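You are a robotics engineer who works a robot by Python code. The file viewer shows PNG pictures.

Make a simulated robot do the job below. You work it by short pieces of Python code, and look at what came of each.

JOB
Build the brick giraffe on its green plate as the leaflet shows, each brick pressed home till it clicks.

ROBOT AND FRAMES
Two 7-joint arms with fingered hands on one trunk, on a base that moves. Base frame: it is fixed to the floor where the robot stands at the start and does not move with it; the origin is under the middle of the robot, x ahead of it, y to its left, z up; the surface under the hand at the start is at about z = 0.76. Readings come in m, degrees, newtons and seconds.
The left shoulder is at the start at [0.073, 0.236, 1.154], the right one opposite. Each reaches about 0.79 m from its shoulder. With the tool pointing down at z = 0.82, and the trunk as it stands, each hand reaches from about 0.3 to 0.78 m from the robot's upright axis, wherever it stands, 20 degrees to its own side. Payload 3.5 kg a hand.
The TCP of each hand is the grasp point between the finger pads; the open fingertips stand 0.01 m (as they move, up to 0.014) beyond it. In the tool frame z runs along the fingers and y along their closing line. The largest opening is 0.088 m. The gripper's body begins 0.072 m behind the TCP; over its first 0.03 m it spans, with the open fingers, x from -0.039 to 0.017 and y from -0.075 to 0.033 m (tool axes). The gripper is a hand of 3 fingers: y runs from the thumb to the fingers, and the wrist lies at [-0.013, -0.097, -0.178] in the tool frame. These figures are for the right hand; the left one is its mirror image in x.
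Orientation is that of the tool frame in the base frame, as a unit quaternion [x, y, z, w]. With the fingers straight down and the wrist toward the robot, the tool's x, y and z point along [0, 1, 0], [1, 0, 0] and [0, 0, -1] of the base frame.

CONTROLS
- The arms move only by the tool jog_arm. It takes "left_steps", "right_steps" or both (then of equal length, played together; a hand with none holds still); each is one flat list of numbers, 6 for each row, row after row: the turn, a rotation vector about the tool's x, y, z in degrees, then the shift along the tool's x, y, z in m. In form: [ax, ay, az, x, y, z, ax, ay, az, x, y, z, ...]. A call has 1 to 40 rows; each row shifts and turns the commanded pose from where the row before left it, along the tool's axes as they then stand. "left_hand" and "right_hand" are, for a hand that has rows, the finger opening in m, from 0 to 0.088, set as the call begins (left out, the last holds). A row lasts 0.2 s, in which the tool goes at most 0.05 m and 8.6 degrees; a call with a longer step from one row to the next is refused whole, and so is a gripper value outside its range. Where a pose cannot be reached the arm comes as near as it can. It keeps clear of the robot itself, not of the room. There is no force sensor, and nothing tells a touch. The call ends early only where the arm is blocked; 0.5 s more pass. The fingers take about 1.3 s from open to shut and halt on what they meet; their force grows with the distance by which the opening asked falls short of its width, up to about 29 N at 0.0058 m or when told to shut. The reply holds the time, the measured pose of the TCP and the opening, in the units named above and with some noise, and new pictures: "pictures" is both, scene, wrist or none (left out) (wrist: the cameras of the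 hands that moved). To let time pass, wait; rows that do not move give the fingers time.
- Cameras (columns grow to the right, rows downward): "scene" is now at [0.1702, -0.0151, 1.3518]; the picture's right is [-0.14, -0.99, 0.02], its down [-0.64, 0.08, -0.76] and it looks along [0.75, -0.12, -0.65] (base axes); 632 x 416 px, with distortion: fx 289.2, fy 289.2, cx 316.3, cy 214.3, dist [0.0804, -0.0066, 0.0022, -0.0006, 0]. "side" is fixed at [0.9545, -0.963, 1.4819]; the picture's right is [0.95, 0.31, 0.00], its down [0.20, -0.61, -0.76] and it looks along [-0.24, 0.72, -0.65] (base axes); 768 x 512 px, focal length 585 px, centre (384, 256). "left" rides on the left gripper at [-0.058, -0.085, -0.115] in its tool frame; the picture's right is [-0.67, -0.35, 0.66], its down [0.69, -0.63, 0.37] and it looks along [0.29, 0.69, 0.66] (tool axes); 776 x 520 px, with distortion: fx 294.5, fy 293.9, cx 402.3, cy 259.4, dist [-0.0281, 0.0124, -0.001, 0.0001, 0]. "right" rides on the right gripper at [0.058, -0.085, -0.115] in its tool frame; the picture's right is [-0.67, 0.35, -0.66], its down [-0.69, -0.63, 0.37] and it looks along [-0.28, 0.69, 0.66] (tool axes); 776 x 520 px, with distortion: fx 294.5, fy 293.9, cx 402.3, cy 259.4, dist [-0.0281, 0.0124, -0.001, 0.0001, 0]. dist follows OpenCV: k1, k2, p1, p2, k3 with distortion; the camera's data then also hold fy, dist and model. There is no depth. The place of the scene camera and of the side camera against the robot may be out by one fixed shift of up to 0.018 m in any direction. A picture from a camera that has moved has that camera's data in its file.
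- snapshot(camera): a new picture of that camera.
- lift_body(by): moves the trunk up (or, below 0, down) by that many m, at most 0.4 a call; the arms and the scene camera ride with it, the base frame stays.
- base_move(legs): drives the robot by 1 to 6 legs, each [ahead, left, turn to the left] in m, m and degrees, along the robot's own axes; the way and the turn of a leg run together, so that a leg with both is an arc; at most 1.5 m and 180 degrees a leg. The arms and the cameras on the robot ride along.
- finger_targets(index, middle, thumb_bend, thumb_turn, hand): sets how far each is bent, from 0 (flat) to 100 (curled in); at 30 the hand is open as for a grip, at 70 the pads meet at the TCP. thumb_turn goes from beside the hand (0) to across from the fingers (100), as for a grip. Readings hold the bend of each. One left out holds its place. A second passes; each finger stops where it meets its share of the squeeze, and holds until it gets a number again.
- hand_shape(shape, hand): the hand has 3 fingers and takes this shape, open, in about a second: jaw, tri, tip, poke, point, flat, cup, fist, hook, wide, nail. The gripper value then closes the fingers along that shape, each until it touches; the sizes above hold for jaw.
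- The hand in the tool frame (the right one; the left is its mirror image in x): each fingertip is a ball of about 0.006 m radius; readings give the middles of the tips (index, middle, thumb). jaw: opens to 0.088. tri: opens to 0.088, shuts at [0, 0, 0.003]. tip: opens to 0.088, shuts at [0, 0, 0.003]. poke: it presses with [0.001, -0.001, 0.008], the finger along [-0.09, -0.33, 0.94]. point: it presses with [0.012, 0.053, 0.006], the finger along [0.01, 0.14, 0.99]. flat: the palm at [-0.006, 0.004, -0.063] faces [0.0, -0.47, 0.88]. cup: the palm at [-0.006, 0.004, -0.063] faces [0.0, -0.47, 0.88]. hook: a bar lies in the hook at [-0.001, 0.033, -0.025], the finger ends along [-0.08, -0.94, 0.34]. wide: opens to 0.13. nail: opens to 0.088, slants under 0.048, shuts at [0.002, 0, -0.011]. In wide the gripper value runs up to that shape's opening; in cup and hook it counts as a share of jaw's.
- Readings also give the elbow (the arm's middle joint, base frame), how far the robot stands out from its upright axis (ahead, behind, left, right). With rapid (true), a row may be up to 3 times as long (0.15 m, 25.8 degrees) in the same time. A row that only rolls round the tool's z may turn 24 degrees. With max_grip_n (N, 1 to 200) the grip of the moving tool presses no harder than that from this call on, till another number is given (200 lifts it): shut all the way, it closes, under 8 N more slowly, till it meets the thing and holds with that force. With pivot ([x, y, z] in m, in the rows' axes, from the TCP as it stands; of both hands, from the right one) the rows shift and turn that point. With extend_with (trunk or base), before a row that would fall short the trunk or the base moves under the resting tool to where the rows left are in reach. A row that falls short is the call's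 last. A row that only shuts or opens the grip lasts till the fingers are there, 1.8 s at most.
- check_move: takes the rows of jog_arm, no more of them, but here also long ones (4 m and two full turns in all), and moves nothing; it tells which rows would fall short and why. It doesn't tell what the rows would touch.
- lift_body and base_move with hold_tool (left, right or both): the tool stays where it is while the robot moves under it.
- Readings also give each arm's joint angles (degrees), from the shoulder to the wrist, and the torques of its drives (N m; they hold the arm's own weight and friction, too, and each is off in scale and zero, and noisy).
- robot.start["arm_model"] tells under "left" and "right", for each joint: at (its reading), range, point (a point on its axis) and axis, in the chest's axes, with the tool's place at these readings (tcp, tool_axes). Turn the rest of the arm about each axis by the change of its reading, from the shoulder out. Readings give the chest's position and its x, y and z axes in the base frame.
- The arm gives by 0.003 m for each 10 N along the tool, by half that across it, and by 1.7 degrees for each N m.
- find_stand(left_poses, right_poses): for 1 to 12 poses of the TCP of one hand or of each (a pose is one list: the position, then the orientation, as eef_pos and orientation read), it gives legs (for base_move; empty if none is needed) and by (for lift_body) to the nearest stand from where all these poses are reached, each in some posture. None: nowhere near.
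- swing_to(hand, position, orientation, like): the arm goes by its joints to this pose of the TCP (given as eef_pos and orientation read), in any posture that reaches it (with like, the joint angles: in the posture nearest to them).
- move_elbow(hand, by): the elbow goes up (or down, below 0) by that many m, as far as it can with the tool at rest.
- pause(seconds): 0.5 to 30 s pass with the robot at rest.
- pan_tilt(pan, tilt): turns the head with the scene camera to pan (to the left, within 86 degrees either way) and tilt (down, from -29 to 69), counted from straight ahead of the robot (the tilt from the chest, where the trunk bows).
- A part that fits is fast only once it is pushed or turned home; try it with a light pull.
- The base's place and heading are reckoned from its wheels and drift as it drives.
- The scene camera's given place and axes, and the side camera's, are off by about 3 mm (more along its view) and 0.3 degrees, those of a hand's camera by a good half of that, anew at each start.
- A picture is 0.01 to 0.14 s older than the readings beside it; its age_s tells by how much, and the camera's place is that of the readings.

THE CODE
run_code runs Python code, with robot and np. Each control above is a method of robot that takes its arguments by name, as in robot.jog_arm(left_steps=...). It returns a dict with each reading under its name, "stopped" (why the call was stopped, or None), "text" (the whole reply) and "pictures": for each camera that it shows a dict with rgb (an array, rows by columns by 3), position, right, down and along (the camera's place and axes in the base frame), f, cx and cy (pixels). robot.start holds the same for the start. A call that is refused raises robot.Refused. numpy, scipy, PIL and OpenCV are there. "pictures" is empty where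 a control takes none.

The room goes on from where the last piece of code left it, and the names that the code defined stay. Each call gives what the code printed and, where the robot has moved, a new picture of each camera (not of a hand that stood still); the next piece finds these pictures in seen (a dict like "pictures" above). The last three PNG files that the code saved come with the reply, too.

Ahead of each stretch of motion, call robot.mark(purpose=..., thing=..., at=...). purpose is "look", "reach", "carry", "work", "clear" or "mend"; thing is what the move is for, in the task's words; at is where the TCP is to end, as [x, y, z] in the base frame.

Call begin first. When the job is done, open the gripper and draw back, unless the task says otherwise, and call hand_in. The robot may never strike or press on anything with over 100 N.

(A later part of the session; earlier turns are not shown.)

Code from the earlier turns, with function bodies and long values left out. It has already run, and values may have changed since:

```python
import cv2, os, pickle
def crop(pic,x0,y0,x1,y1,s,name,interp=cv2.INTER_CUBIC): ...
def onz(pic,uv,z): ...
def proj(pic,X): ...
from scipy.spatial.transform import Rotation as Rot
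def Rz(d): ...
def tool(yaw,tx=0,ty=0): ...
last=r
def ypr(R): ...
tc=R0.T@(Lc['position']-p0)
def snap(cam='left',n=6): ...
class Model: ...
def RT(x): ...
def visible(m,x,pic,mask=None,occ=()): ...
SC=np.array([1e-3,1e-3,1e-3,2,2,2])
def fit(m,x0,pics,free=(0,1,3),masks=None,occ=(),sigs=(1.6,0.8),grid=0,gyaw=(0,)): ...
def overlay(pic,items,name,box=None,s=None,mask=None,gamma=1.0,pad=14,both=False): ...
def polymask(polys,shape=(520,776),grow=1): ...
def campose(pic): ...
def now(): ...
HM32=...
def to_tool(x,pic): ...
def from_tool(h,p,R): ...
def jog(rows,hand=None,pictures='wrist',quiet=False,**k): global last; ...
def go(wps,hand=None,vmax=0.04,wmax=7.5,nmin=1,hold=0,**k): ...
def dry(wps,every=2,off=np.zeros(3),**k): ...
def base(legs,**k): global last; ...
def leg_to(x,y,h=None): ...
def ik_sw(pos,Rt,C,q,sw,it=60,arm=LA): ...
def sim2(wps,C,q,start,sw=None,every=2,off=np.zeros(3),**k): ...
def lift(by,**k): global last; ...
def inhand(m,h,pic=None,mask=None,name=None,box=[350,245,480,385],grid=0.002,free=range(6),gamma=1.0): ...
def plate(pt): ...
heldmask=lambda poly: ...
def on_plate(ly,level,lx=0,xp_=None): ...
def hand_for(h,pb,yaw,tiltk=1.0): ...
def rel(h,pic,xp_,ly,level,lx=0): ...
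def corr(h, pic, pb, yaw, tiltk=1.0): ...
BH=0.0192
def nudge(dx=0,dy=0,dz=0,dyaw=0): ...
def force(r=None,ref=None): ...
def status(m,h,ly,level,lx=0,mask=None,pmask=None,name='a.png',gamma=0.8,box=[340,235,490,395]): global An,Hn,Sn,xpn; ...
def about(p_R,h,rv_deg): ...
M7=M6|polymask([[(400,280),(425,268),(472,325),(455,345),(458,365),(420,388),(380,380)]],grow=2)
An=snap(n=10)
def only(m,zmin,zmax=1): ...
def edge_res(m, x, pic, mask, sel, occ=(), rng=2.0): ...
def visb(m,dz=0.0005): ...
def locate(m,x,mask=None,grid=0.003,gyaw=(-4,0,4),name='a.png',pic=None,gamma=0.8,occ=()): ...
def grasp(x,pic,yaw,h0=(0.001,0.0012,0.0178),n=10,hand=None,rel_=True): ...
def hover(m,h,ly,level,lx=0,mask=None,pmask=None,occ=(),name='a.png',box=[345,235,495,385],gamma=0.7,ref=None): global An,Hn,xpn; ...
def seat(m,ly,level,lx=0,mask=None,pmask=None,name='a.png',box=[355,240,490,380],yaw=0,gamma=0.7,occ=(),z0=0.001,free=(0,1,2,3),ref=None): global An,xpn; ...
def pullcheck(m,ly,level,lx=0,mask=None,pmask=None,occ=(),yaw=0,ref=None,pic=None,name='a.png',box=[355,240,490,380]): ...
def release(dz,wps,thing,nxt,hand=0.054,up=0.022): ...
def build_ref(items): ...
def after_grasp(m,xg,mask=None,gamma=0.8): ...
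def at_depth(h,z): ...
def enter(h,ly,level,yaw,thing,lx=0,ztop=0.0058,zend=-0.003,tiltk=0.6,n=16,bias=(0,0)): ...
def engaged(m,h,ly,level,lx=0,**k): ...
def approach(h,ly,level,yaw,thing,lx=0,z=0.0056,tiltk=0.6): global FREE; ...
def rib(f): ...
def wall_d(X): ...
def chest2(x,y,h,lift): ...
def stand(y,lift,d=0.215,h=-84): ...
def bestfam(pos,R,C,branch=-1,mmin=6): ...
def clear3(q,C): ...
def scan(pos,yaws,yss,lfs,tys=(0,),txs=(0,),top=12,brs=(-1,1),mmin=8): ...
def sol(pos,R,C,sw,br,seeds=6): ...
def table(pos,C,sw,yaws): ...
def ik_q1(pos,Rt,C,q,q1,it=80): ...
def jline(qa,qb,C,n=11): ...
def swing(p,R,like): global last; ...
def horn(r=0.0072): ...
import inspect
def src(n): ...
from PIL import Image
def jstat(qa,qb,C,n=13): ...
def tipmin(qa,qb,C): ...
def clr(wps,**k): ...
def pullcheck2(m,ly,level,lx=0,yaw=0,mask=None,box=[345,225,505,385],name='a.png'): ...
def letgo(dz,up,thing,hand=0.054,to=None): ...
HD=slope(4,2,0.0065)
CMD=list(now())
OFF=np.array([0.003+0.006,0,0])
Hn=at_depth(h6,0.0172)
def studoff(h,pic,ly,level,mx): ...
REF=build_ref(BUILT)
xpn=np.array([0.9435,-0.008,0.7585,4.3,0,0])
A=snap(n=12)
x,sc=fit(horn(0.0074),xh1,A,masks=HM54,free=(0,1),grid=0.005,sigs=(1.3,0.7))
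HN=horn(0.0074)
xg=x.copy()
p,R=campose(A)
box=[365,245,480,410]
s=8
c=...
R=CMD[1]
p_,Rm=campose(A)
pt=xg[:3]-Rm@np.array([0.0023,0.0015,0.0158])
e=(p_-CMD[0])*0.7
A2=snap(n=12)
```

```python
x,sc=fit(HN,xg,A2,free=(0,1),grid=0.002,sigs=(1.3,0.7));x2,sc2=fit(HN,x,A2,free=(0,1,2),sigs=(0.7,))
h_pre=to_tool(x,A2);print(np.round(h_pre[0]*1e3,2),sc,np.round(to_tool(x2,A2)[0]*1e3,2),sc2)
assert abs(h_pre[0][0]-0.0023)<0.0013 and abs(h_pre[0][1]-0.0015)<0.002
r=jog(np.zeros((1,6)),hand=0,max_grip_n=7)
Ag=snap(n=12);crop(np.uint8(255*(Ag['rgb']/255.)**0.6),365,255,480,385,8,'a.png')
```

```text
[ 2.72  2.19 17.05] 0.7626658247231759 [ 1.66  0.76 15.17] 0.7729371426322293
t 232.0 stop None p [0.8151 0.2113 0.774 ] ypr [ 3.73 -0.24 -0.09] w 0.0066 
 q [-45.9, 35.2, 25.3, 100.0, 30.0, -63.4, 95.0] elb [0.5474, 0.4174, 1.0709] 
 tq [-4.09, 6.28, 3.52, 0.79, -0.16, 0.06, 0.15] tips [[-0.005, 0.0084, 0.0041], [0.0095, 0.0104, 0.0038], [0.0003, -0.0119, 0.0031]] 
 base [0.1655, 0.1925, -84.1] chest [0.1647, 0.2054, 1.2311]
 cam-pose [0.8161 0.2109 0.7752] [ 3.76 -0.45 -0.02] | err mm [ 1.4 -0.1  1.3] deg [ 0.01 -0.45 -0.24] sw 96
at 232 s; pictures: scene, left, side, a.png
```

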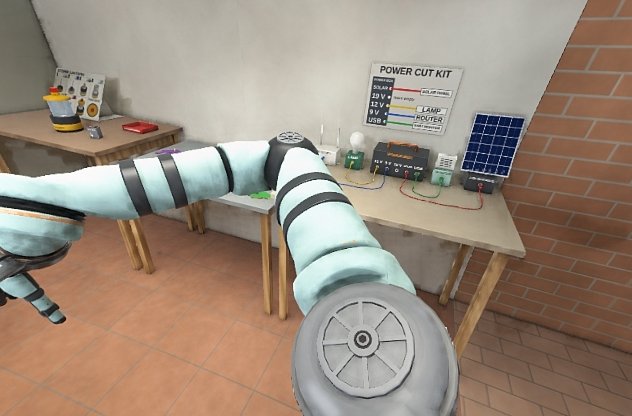

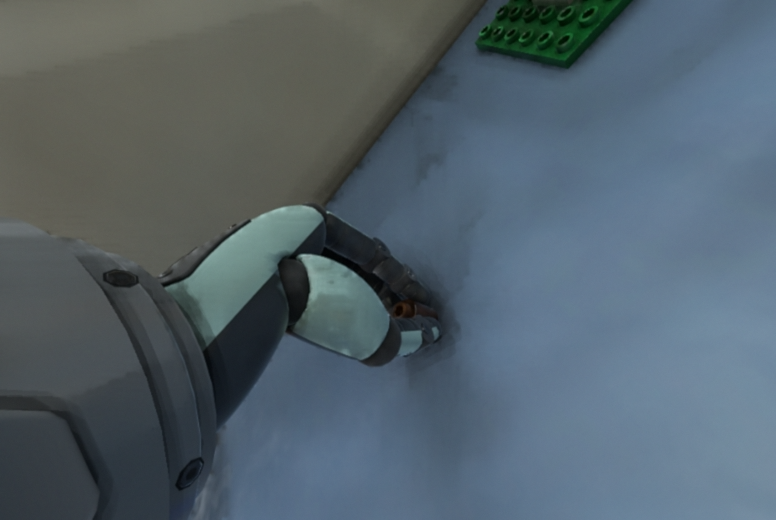

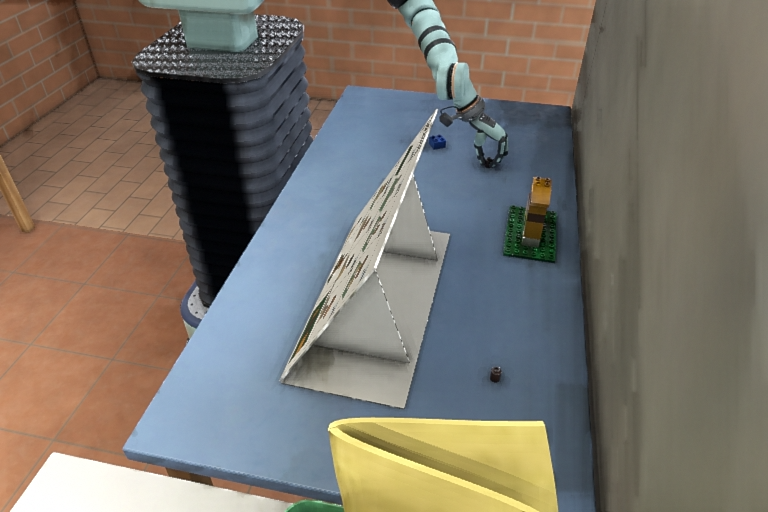

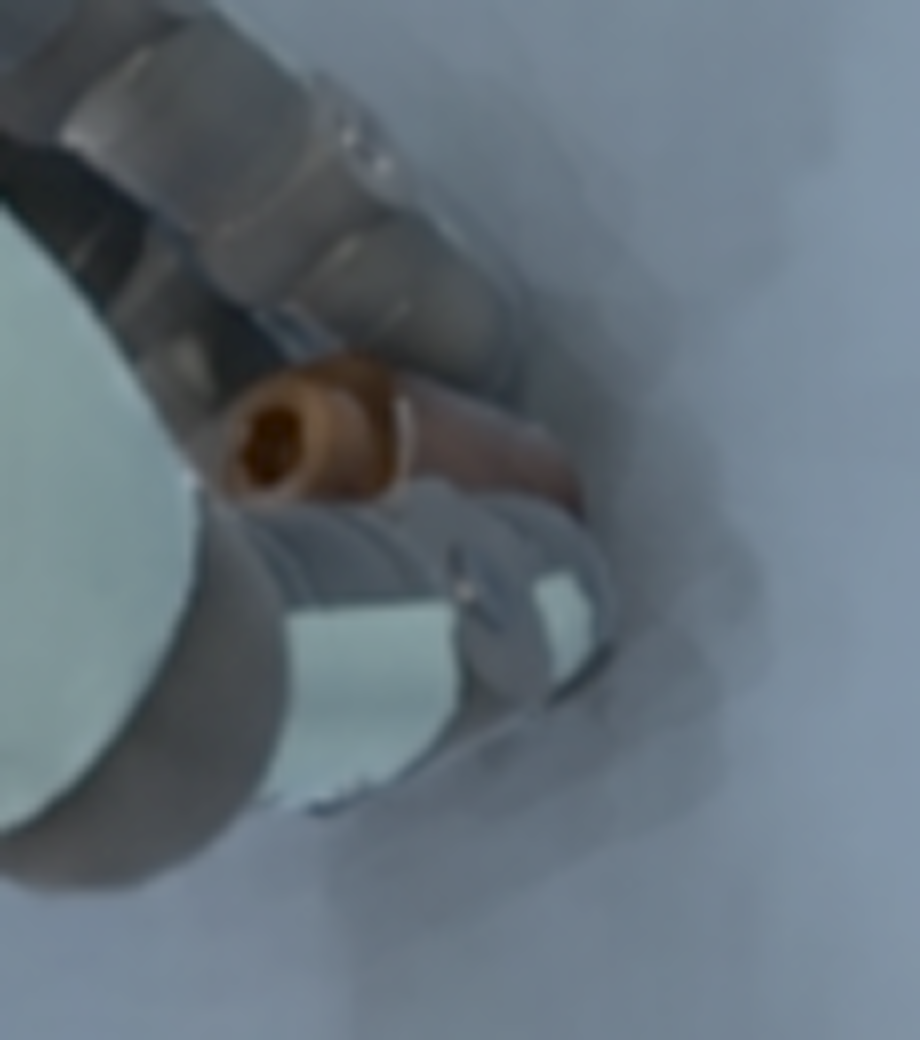

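```python
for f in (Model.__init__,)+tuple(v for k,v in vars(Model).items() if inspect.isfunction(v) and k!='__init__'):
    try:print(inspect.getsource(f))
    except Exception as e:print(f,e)
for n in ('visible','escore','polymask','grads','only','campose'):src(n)
print(SC,tc,M7.dtype,M7.sum(),HM32.sum())
Image.fromarray(np.hstack([np.uint8(Ag['rgb']*(0.4+0.6*(M7[...,None]>0))),np.uint8(Ag['rgb']*(0.4+0.6*(HM32[...,None]>0)))])).save('a.png')
```

```text
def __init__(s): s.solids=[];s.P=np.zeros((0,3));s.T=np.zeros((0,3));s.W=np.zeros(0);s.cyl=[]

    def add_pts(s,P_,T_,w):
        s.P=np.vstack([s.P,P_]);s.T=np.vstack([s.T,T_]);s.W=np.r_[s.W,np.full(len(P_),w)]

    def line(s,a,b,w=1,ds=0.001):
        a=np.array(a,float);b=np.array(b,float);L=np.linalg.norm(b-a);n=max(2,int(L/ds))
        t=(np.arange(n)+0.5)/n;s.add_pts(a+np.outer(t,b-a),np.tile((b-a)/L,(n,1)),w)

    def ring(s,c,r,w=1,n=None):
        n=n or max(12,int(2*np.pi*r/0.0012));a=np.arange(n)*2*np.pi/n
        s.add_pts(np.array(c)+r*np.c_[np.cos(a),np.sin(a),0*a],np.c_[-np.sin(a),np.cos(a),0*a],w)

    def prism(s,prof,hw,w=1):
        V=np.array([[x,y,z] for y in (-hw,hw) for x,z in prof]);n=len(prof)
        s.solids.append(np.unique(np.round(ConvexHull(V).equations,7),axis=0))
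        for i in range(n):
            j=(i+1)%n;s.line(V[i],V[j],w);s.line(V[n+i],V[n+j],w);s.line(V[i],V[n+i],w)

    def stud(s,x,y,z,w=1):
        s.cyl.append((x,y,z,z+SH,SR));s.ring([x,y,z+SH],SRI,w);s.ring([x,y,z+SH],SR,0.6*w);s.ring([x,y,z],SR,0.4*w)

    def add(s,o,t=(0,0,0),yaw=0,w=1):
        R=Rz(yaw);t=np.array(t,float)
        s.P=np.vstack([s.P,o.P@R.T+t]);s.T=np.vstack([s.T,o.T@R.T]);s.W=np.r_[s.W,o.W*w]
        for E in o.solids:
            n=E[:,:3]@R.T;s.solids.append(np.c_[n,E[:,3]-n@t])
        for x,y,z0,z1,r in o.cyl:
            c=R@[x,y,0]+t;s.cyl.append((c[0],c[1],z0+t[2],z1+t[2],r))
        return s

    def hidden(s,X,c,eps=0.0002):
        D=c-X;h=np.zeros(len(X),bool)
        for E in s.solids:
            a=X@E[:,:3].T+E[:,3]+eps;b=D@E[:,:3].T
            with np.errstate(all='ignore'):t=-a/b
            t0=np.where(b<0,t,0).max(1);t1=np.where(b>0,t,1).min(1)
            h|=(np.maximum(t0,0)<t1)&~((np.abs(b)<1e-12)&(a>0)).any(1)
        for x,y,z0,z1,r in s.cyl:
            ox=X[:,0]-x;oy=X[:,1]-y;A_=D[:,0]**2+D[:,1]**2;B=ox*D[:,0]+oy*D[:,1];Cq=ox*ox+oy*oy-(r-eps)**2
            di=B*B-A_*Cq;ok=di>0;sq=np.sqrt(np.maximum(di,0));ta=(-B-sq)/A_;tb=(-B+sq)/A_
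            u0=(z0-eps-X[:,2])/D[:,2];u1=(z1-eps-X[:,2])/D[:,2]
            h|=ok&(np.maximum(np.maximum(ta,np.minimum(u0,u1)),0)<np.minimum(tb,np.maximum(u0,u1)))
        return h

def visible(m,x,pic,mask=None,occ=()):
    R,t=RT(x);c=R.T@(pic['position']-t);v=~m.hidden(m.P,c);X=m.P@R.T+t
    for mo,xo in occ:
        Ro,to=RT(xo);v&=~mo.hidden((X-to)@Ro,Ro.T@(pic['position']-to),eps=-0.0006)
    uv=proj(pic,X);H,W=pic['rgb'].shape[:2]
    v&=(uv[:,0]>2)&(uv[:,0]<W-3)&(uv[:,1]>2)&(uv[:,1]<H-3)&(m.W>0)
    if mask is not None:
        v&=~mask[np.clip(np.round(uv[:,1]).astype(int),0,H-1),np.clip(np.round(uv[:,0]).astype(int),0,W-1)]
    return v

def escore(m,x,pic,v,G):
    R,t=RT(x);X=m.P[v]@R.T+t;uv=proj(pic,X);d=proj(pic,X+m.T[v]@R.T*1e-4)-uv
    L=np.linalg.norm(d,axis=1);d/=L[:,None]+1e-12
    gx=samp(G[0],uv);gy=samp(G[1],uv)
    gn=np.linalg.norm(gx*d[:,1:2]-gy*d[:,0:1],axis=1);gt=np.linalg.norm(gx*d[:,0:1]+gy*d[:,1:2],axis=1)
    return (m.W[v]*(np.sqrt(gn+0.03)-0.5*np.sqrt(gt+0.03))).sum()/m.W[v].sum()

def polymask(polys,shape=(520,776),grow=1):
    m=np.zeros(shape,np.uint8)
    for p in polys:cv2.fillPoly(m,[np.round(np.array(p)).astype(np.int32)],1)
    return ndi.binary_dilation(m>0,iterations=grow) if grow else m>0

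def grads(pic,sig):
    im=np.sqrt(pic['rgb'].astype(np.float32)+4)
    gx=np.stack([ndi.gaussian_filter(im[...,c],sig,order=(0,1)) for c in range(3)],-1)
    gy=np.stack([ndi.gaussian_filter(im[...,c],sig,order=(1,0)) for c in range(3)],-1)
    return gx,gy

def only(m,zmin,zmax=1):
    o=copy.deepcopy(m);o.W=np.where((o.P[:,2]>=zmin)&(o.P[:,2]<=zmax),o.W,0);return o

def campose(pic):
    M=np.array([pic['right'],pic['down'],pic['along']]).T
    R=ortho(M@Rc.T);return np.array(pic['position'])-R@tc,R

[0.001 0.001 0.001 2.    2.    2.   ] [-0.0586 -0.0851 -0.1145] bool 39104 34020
at 232 s; pictures: a.png
```

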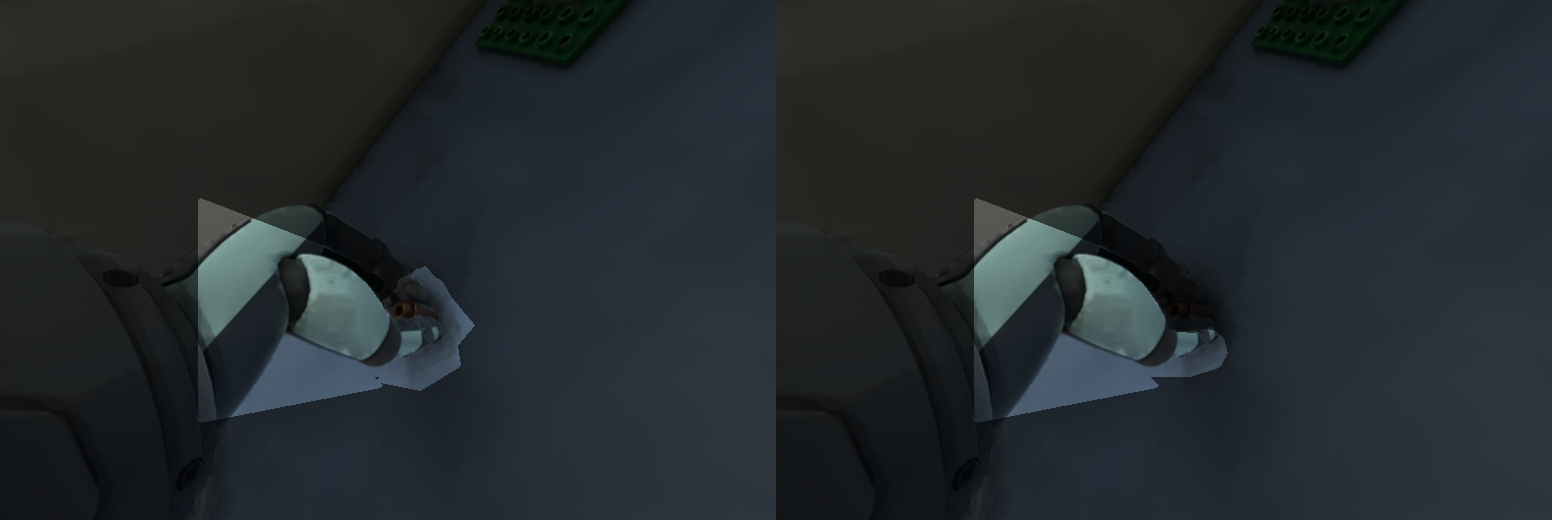

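```python
def horn2(r=0.0074):
    m=horn(r);c=np.array([-0.087,-0.061]);a0=np.arctan2(c[1],c[0]);da=np.arccos(r/np.linalg.norm(c))
    for a in (a0+da,a0-da):
        m.line([r*np.cos(a),r*np.sin(a),0.001],[r*np.cos(a),r*np.sin(a),BH-0.001],1)
    return m
HS=horn2()
th=np.array([(200,470),(240,500),(340,500),(390,495),(410,480),(450,475),(480,490),(540,490),(588,518),(618,580),(612,655),(550,715),(330,820),(260,815),(100,900),(-900,900),(-900,-300),(0,195)])/8+[365,255]-0.5
HMH=polymask([th],grow=1)
fi=np.array([(-900,-700),(-300,-450),(100,-130),(330,60),(420,190),(520,290),(535,410),(590,480),(625,580),(0,600)])/8+[365,255]-0.5
PMH=polymask([th,fi,[(0,200),(170,260),(320,200),(290,340),(215,430),(190,519),(0,519)]],grow=2)
x0=from_tool((h_pre[0],h_pre[1]),*campose(Ag));x0[3]=ypr(campose(Ag)[1])[0];x0[4:]=0
xa,sc=fit(HS,x0,Ag,masks=HMH,free=(0,1),grid=0.002,sigs=(1.2,0.7));print('upright',np.round(to_tool(xa,Ag)[0]*1e3,2),sc)
xb,sc=fit(HS,xa,Ag,masks=HMH,free=(0,1,4,5),sigs=(1.0,0.7));print('tilt',np.round(to_tool(xb,Ag)[0]*1e3,2),xb[3:],sc)
xc,sc=fit(HS,xb,Ag,masks=HMH,free=(0,1,2,4,5),sigs=(0.7,));print('free',np.round(to_tool(xc,Ag)[0]*1e3,2),xc[3:],sc)
overlay(Ag,[(HS,xb)],'a.png',box=[385,285,450,335],both=True,gamma=0.6,mask=HMH)
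overlay(Ag,[(HS,xa)],'b.png',box=[385,285,450,335],both=True,gamma=0.6,mask=HMH)
```

```text
upright [ 3.52  3.63 17.06] 0.6894502192198879
tilt [ 2.27  2.73 17.05] [ 3.7573  2.0194 -3.5343] 0.7576258157060539
free [ 3.57  4.95 20.18] [ 3.7573  2.6526 -4.4134] 0.7683585947016895
at 232 s; pictures: a.png, b.png
```

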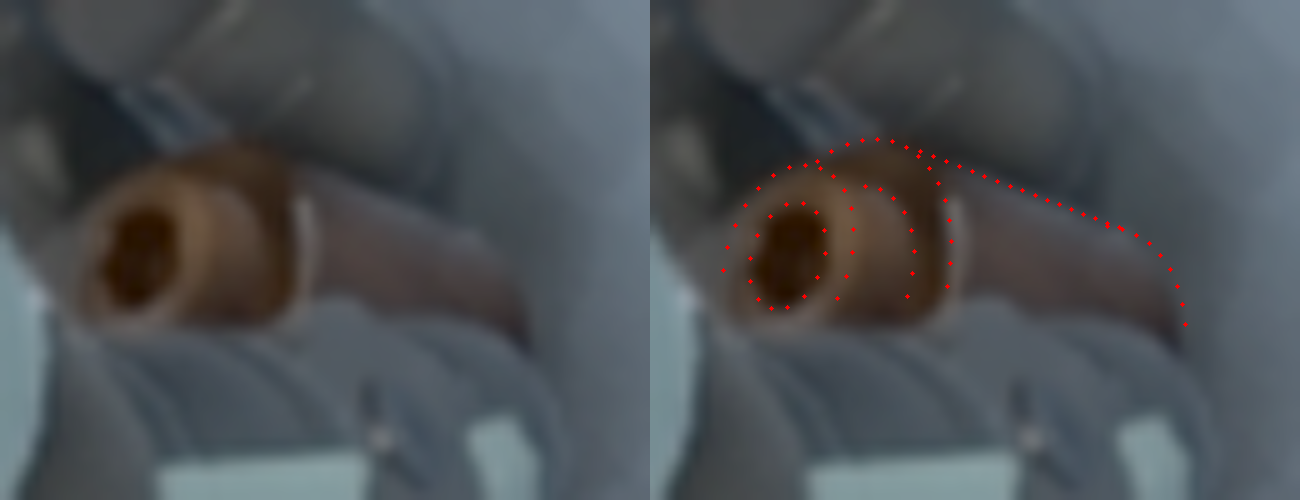

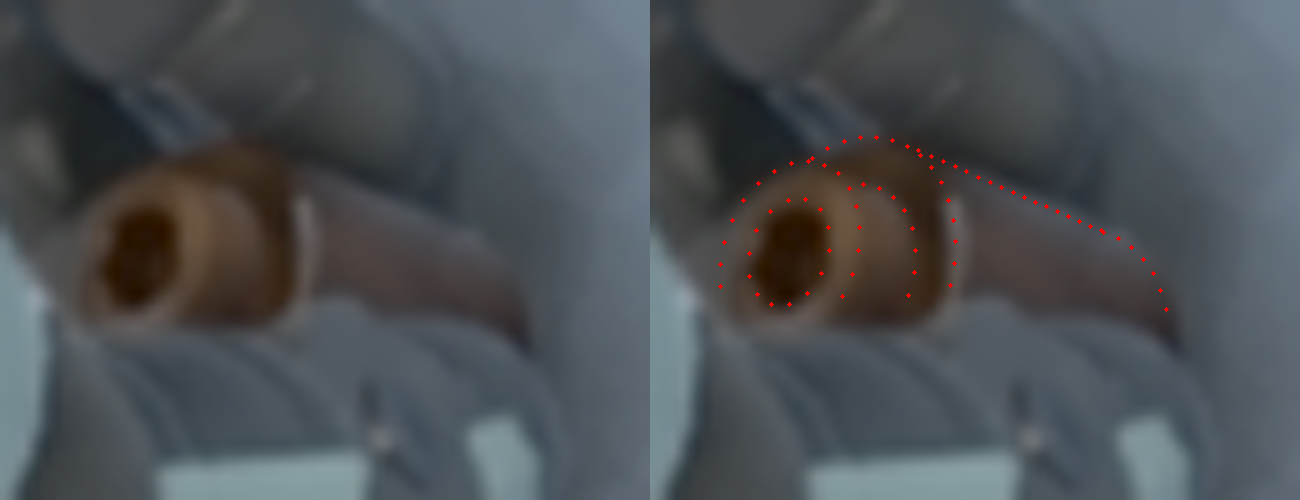

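```python
for nm,pc_ in (('A',A),('A2',A2),('Ag',Ag)):
    xq,sc=fit(REF,xpn,pc_,free=(0,1,3),grid=0.003,sigs=(1.6,0.8));xq2,sc2=fit(REF,xq,pc_,free=(0,1,2,3),sigs=(1.0,0.7));print(nm,xq[:4],'%.3f'%sc,xq2[:4],'%.3f'%sc2,campose(pc_)[0])
Hh=at_depth(to_tool(xb,Ag),0.016);print(Hh[0])
def hand_for_round(h,pb,hyaw,tiltk=1.0):
    ax=h[1][:,2];up=np.array([0,0,-1.]);rv=np.cross(ax,up);rv=rv/max(1e-9,np.linalg.norm(rv))*np.arcsin(min(1,np.linalg.norm(rv)))*tiltk
    R=tool(hyaw)@Rot.from_rotvec(rv).as_matrix()
    return np.array(pb)-R@h[0],R
pb=on_plate(-0.024,7,-0.008,xpn);ph,Rh=hand_for_round(Hh,pb+[0,0,0.011],4,0.7);print(pb,ph,ypr(Rh),Rh@Hh[1][:,2])
wps=[(CMD[0]+[0.002,0,0.035],CMD[1]),(np.array([0.885,0.08,0.915]),Rh),(ph+[-0.008,0.016,0.012],Rh),(ph,Rh)]
q=dry(wps,off=OFF)
```

```text
A [ 0.9422 -0.0087  0.7585  4.1799] 0.873 [ 0.943  -0.009   0.7579  4.199 ] 0.906 [0.8148 0.2097 0.8018]
A2 [ 0.9449 -0.0096  0.7585  4.2412] 0.803 [ 0.9436 -0.009   0.7593  4.1673] 0.839 [0.8159 0.211  0.775 ]
Ag [ 0.9449 -0.0096  0.7585  4.1224] 0.824 [ 0.9438 -0.0091  0.7592  4.1269] 0.861 [0.8161 0.2109 0.7752]
[0.0018 0.002  0.016 ]
[ 0.9373 -0.0325  0.8989] [ 0.935  -0.0352  0.9257] [ 3.963  -1.7235  2.4619] [0.0116 0.0193 0.9997]
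[0.815 0.211 0.774] [-45.  35.  25. 100.  30. -64.  95.] e0.0000 elb [0.55 0.42 1.07] clr [0.197 0.132]
[0.821 0.206 0.829] [-50.  39.  31. 108.  39. -72.  97.] e0.0000 elb [0.56 0.43 1.1 ] clr [0.186 0.127]
[0.846 0.159 0.876] [-45.  46.  34. 108.  48. -84. 100.] e0.0000 elb [0.6 0.4 1.1] clr [0.136 0.107]
[0.875 0.101 0.907] [-35.  54.  33. 103.  55. -94. 103.] e0.0000 elb [0.64 0.35 1.1 ] clr [0.082 0.085]
[0.903 0.038 0.928] [-22.  62.  27.  93.  58. -98. 103.] e0.0000 elb [0.67 0.29 1.11] clr [0.054 0.064]
[ 0.931 -0.027  0.934] [ -5.  66.  16.  78.  57. -97. 100.] e0.0000 elb [0.69 0.22 1.11] clr [0.072 0.043]
[ 0.935 -0.035  0.926] [ -2.  65.  14.  75.  56. -95.  99.] e0.0000 elb [0.68 0.21 1.11] clr [0.07 0.04]
11 ['every row is in reach', 'left fingertips at the last pose, as now bent (base frame): [[0.944, -0.04, 0.921], [0.945, -0.025, 0.922], [0.923, -0.036, 0.922]]']
at 232 s; pictures: scene, side
```

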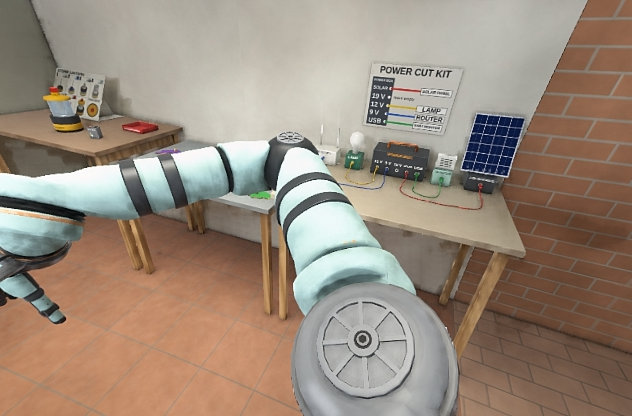

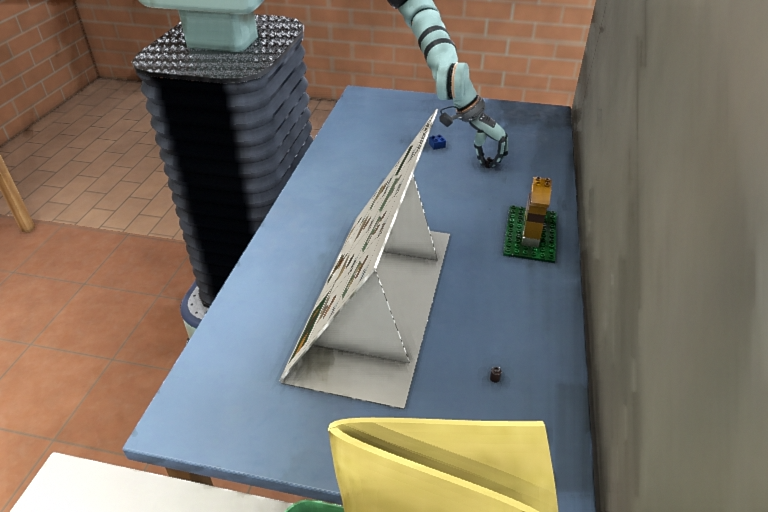

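```python
robot.mark(purpose="carry",thing="brown round brick (horn)",at=list(map(float,ph)))
r=go(wps,vmax=0.036)
def hhover(h,lx,depth,name='a.png',box=[375,255,520,375],mask=None,pmask=None,n=14):
    global An,xpn,Hn,XT
    An=snap(n=n);mk=HMH if mask is None else mask;pm=PMH if pmask is None else pmask
    xb=from_tool(h,*campose(An))
    xpn,sc=fit(REF,xpn,An,masks=pm,free=(0,1,2,3),occ=[(HS,xb)],sigs=(1.8,1.0,0.7),grid=0.001);print('plate',xpn[:4],'%.3f'%sc)
    x0=np.r_[on_plate(-0.048,6,0,xpn),xpn[3]-90,0,0]
    xh,sc=fit(HD,x0-[0,0,0.0006,0,0,0],An,masks=pm,free=(0,1,2),occ=[(HS,xb)],sigs=(1.0,0.7));print('head vs plate',np.round(RT(xpn)[0].T@(xh-x0)[:3]*1e3,2),'%.3f'%sc)
    xh2,sc=fit(HD,x0-[0,0,0.0006,0,0,0],An,masks=pm,free=(0,1),occ=[(HS,xb)],sigs=(1.0,0.7));print('head vs plate (z -0.6)',np.round(RT(xpn)[0].T@(xh2-x0)[:3]*1e3,2),'%.3f'%sc)
    XT=on_plate(-0.024,7,lx,xpn)+(xh2-x0)[:3]
    x,sc=fit(HS,xb,An,masks=mk,free=(0,1),grid=0.002,sigs=(1.2,0.7))
    x,sc=fit(HS,x,An,masks=mk,free=(0,1,4,5),sigs=(1.0,0.7))
    Hn=at_depth(to_tool(x,An),depth);xx=from_tool(Hn,*campose(An));Rp=RT(xpn)[0]
    ax=Rp.T@RT(xx)[0][:,2]
    print('in hand',np.round(Hn[0]*1e3,2),'axis in tool',np.round(np.degrees(Hn[1][:2,2]),1),'%.3f'%sc)
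    print('foot offset',np.round(Rp.T@(xx[:3]-XT)*1e3,2),'lean deg',np.round(np.degrees(ax[:2]),1))
    d=(xx[:3]-An['position']);print('per mm deeper',np.round(Rp.T@d/abs(d[2]),2))
    print('tips',last['left_fingertips'])
    overlay(An,[(HS,x),(HD,xh2)],name,box=box,both=True,gamma=0.6,mask=mk);return xx
xx=hhover(Hh,-0.008,0.0157)
```

```text
t 234.9 stop None p [ 0.9353 -0.0349  0.925 ] ypr [ 3.61 -1.62  2.46] w 0.0054 
 q [-2.8, 65.3, 15.2, 75.9, 55.9, -94.9, 98.7] elb [0.6833, 0.2102, 1.1098] 
 tq [5.04, 12.36, 4.08, 0.56, -0.37, 0.06, 0.18] tips [[-0.0049, 0.0082, 0.0039], [0.0095, 0.0104, 0.0038], [0.0003, -0.0119, 0.0031]] 
 base [0.1654, 0.1925, -84.1] chest [0.1642, 0.2047, 1.2298]
 cam-pose [ 0.9358 -0.0335  0.9255] [ 3.64 -1.77  2.43] | err mm [ 0.8  1.7 -0.3] deg [-0.03 -0.04 -0.32] sw 112
plate [ 0.9436 -0.0068  0.7575  4.2468] 0.780
head vs plate [-0.61 -0.22  0.63] 0.826
head vs plate (z -0.6) [ 0.12  0.12 -0.6 ] 0.816
in hand [ 2.6   1.09 15.7 ] axis in tool [ 1.7 -0.7] 0.766
foot offset [-0.21  1.06 12.66] lean deg [-2.5 -0.6]
per mm deeper [ 0.73  0.53 -1.  ]
tips [[-0.0049, 0.0082, 0.0039], [0.0095, 0.0104, 0.0038], [0.0003, -0.0119, 0.0031]]
at 235 s; pictures: scene, left, side, a.png
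```

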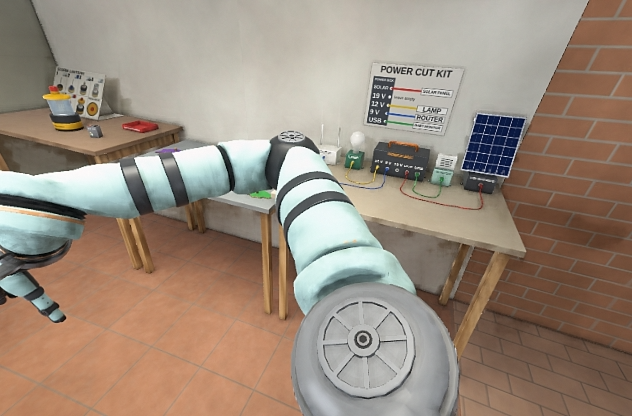

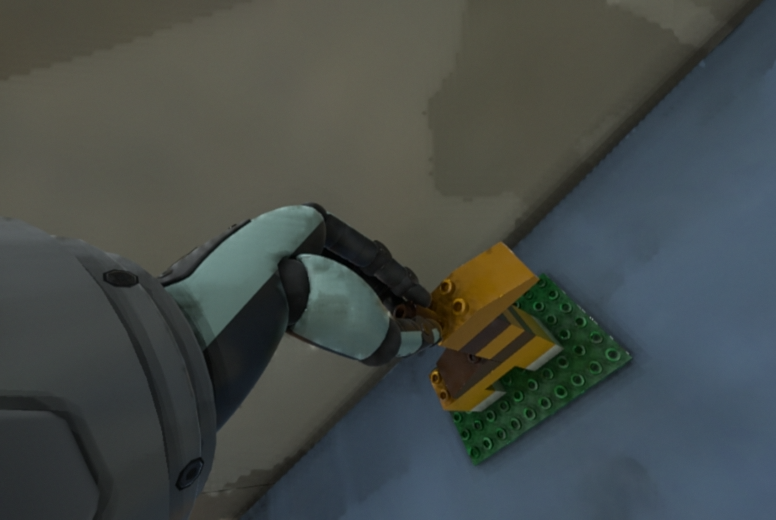

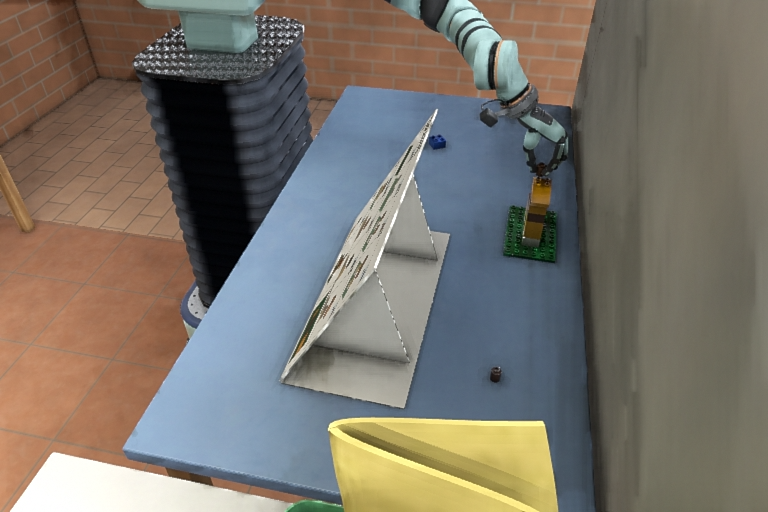

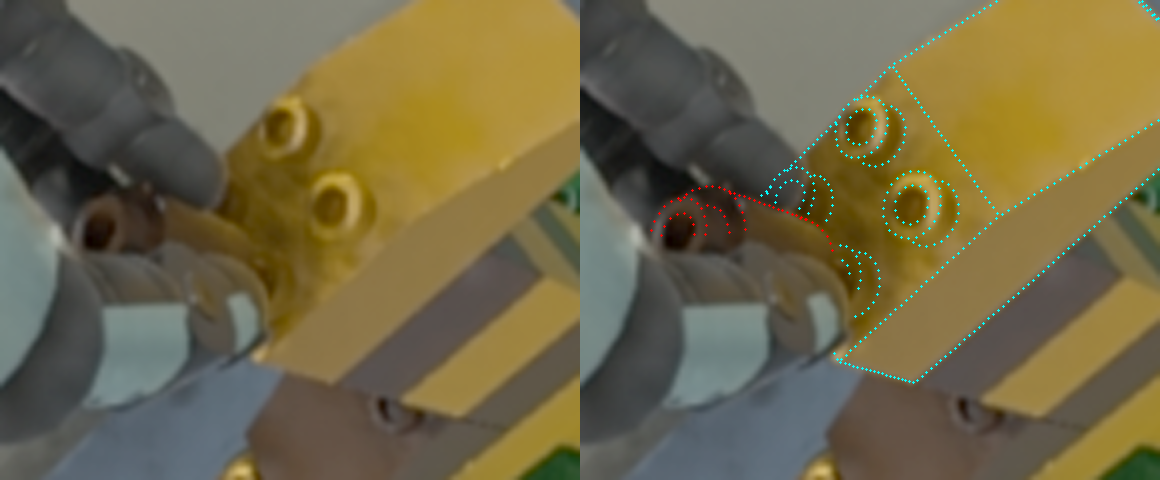

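```python
box=[385,288,450,335]
def two(pics,hs,name,gam=0.55,s=11):
    rows=[]
    for pc_,h_ in zip(pics,hs):
        overlay(pc_,[(HS,from_tool(h_,*campose(pc_)))],'t.png',box=box,s=s,both=True,gamma=gam,mask=HMH);rows.append(np.array(Image.open('t.png')))
    Image.fromarray(np.vstack(rows)).save(name)
import os
two([Ag,An],[Hh,Hh],'a.png');two([Ag,An],[Hn,Hn],'b.png');os.remove('t.png')
```

```text
at 235 s; pictures: a.png, b.png
```

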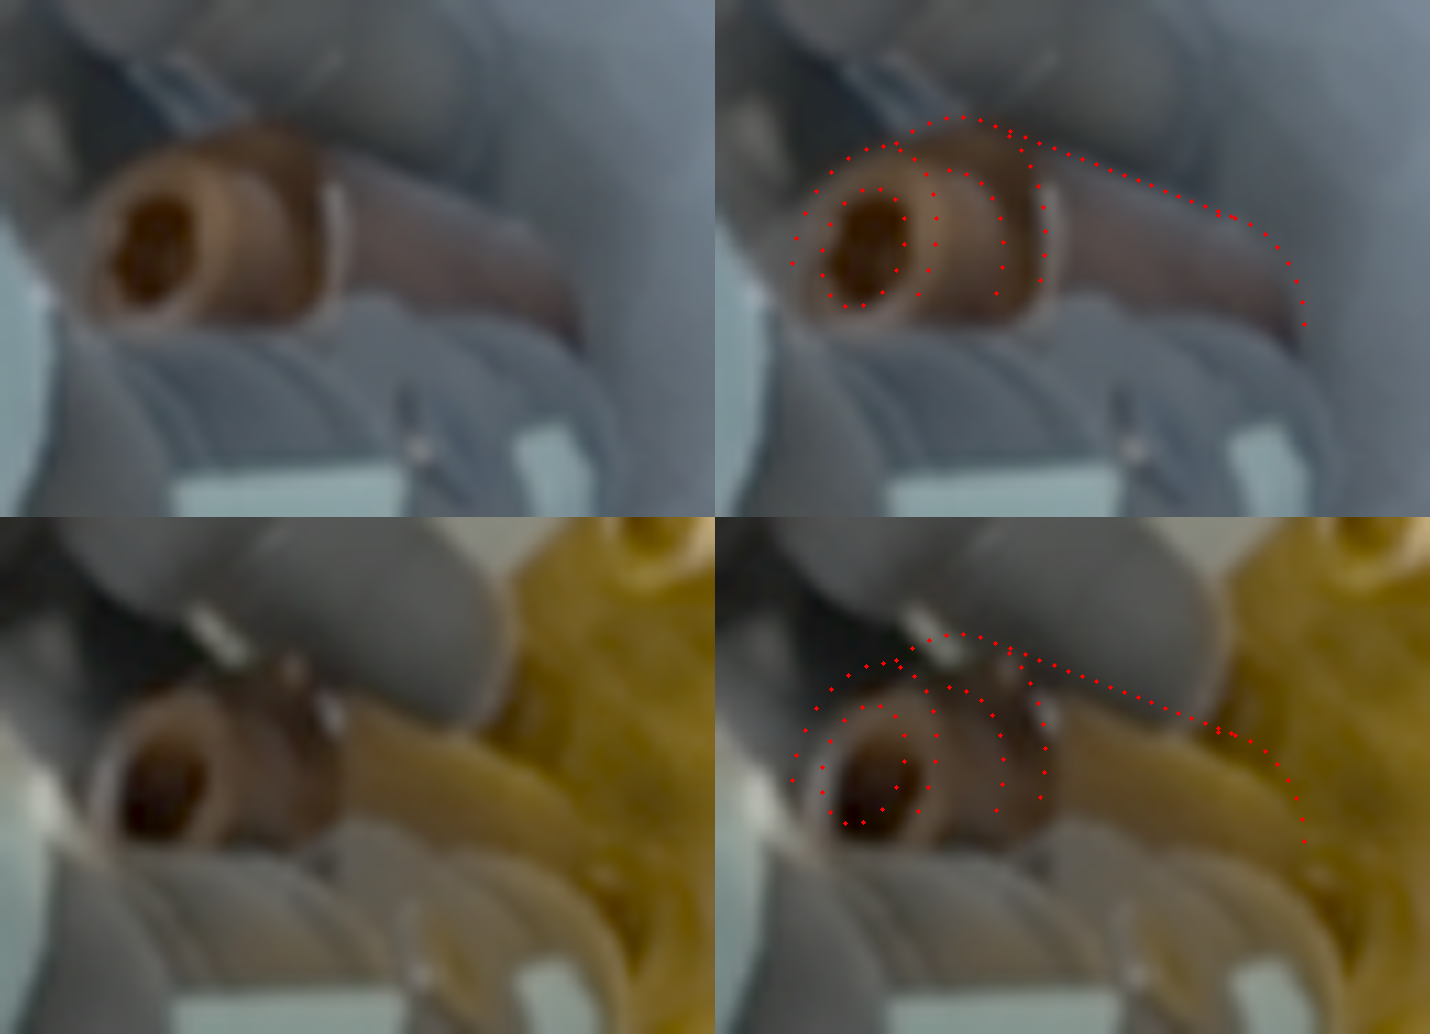

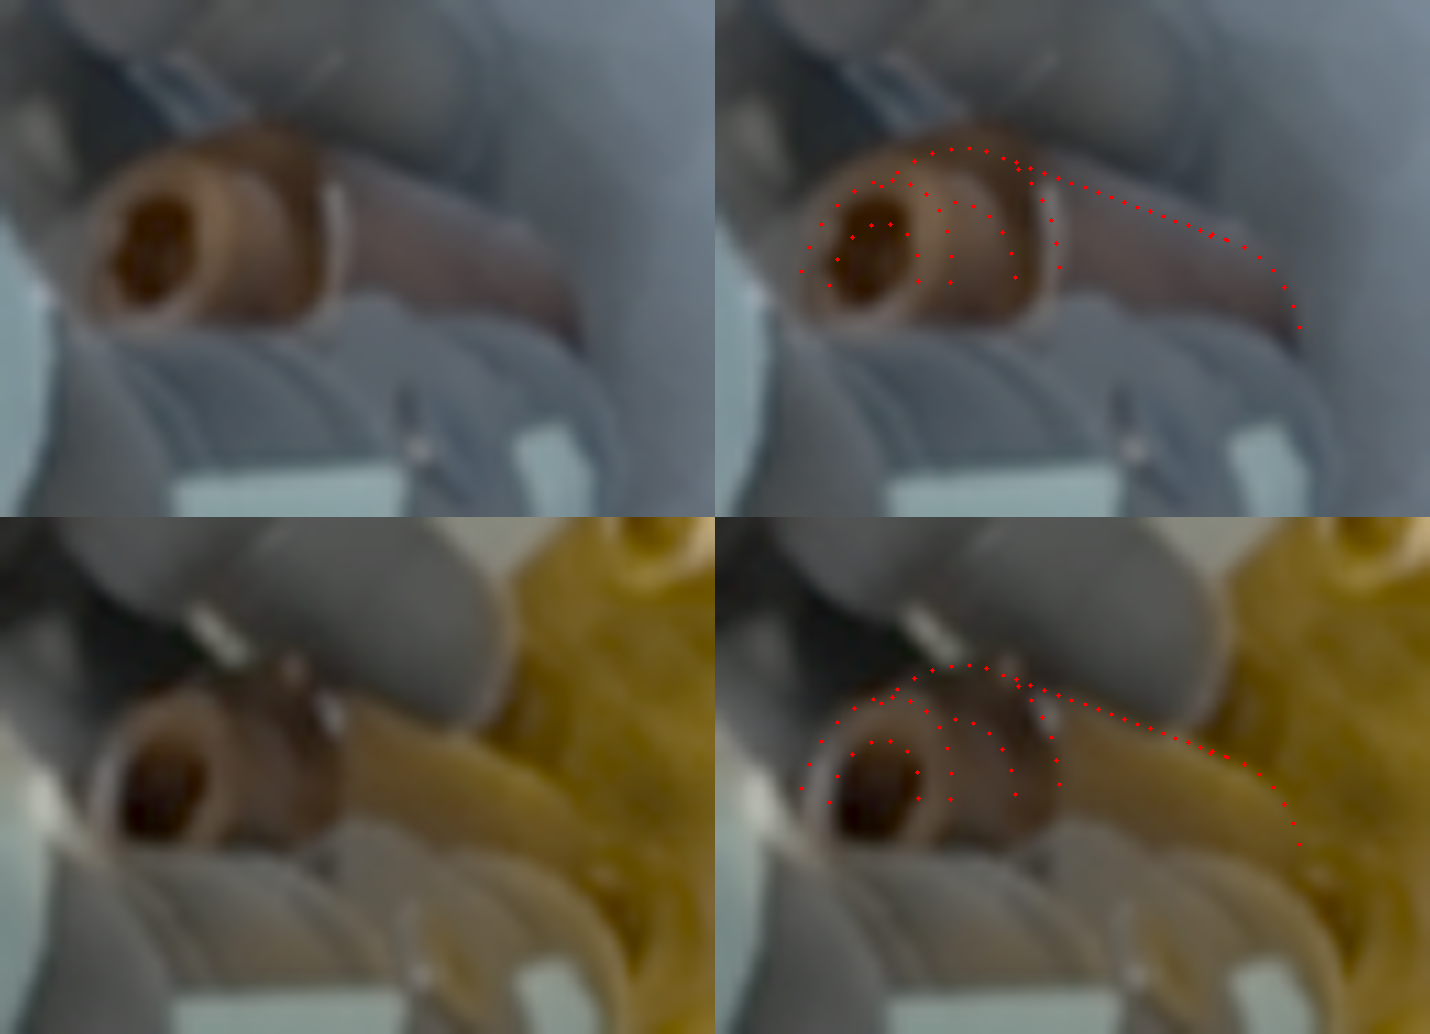

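```python
xx=hhover(Hn,-0.008,0.0157,n=40)
def enh(pic,box,s=14):
    c=pic['rgb'][box[1]:box[3],box[0]:box[2]].astype(np.float32)
    c=cv2.resize(c,None,fx=s,fy=s,interpolation=cv2.INTER_CUBIC)
    lo=np.percentile(c,1,axis=(0,1));hi=np.percentile(c,97,axis=(0,1));return np.uint8(np.clip((c-lo)/(hi-lo),0,1)**0.8*255)
bx=[405,295,450,335];c=enh(An,bx);c2=c.copy()
v=visible(HS,xx,An,HMH);R_,t_=RT(xx)
for u in (proj(An,HS.P[v]@R_.T+t_)-bx[:2]+0.5)*14-0.5:cv2.circle(c2,(int(u[0]),int(u[1])),2,(255,0,0),-1)
Image.fromarray(np.hstack([c,c2])).save('b.png')
```

```text
plate [ 0.9435 -0.0068  0.7575  4.2479] 0.781
head vs plate [-0.61 -0.2   0.62] 0.827
head vs plate (z -0.6) [ 0.12  0.16 -0.6 ] 0.817
in hand [ 2.62  1.09 15.7 ] axis in tool [ 1.6 -0.9] 0.766
foot offset [-0.22  1.04 12.66] lean deg [-2.6 -0.8]
per mm deeper [ 0.73  0.53 -1.  ]
tips [[-0.0049, 0.0082, 0.0039], [0.0095, 0.0104, 0.0038], [0.0003, -0.0119, 0.0031]]
at 235 s; pictures: a.png, b.png
```

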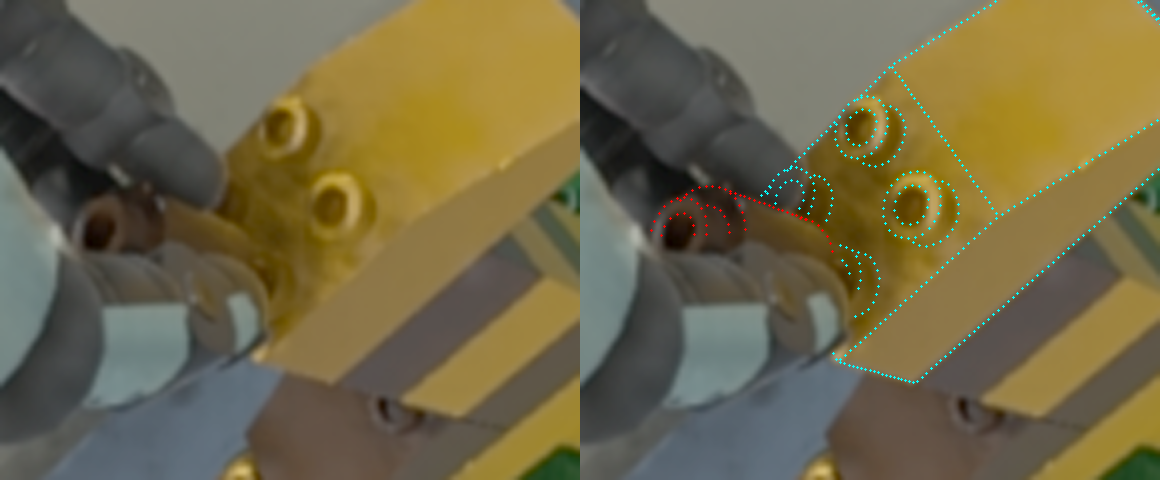

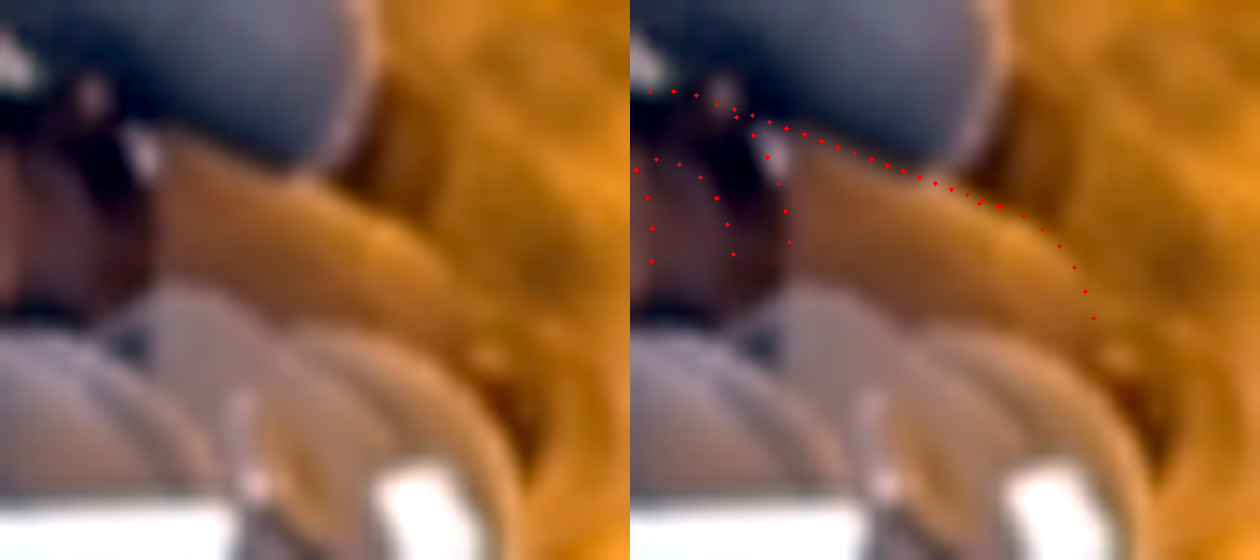

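```python
xp=xpn.copy();Hn=at_depth(Hn,0.0164)
def hcorr(h,z,hyaw,tiltk=0.9,b=(0,0)):
    p,R=campose(An);pt,Rt=hand_for_round(h,XT+[0,0,z]+Rz(xp[3])@[b[0]*1e-3,b[1]*1e-3,0],hyaw,tiltk)
    return CMD[0]+(pt-p),Rt@R.T@CMD[1]
p1,R1=hcorr(Hn,0.0062,3.6);print((p1-CMD[0])*1e3,ypr(R1))
robot.mark(purpose="carry",thing="brown round brick (horn)",at=list(map(float,p1)))
FREE=go([(p1,R1)],vmax=0.003)
xx=hhover(Hn,-0.008,0.0164,n=24)
```

```text
[ 0.5322 -1.0874 -5.6548] [3.9323 0.8185 1.5079]
t 235.7 stop None p [ 0.9355 -0.0358  0.9205] ypr [3.66 0.52 1.56] w 0.0059 
 q [-2.2, 65.1, 15.6, 73.9, 57.6, -93.8, 96.6] elb [0.6816, 0.21, 1.1044] 
 tq [5.62, 12.56, 3.93, 0.56, -0.24, 0.06, 0.15] tips [[-0.005, 0.007, 0.0027], [0.009, 0.0087, 0.0038], [0.0003, -0.0119, 0.0031]] 
 base [0.1654, 0.1925, -84.1] chest [0.1643, 0.2046, 1.2298]
 cam-pose [ 0.9357 -0.0348  0.922 ] [3.68 0.45 1.71] | err mm [0.1 1.4 1.9] deg [ 0.23 -0.35 -0.26] sw 112
plate [ 0.9423 -0.0084  0.7592  4.2709] 0.776
head vs plate [-0.23 -0.18  0.03] 0.787
head vs plate (z -0.6) [ 0.11 -0.07 -0.6 ] 0.783
in hand [ 2.69  1.63 16.4 ] axis in tool [ 2.7 -1.6] 0.719
foot offset [0.78 1.33 6.66] lean deg [-1.1  1. ]
per mm deeper [ 0.67  0.5  -1.  ]
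tips [[-0.005, 0.007, 0.0027], [0.009, 0.0087, 0.0038], [0.0003, -0.0119, 0.0031]]
at 236 s; pictures: scene, left, side, a.png
```

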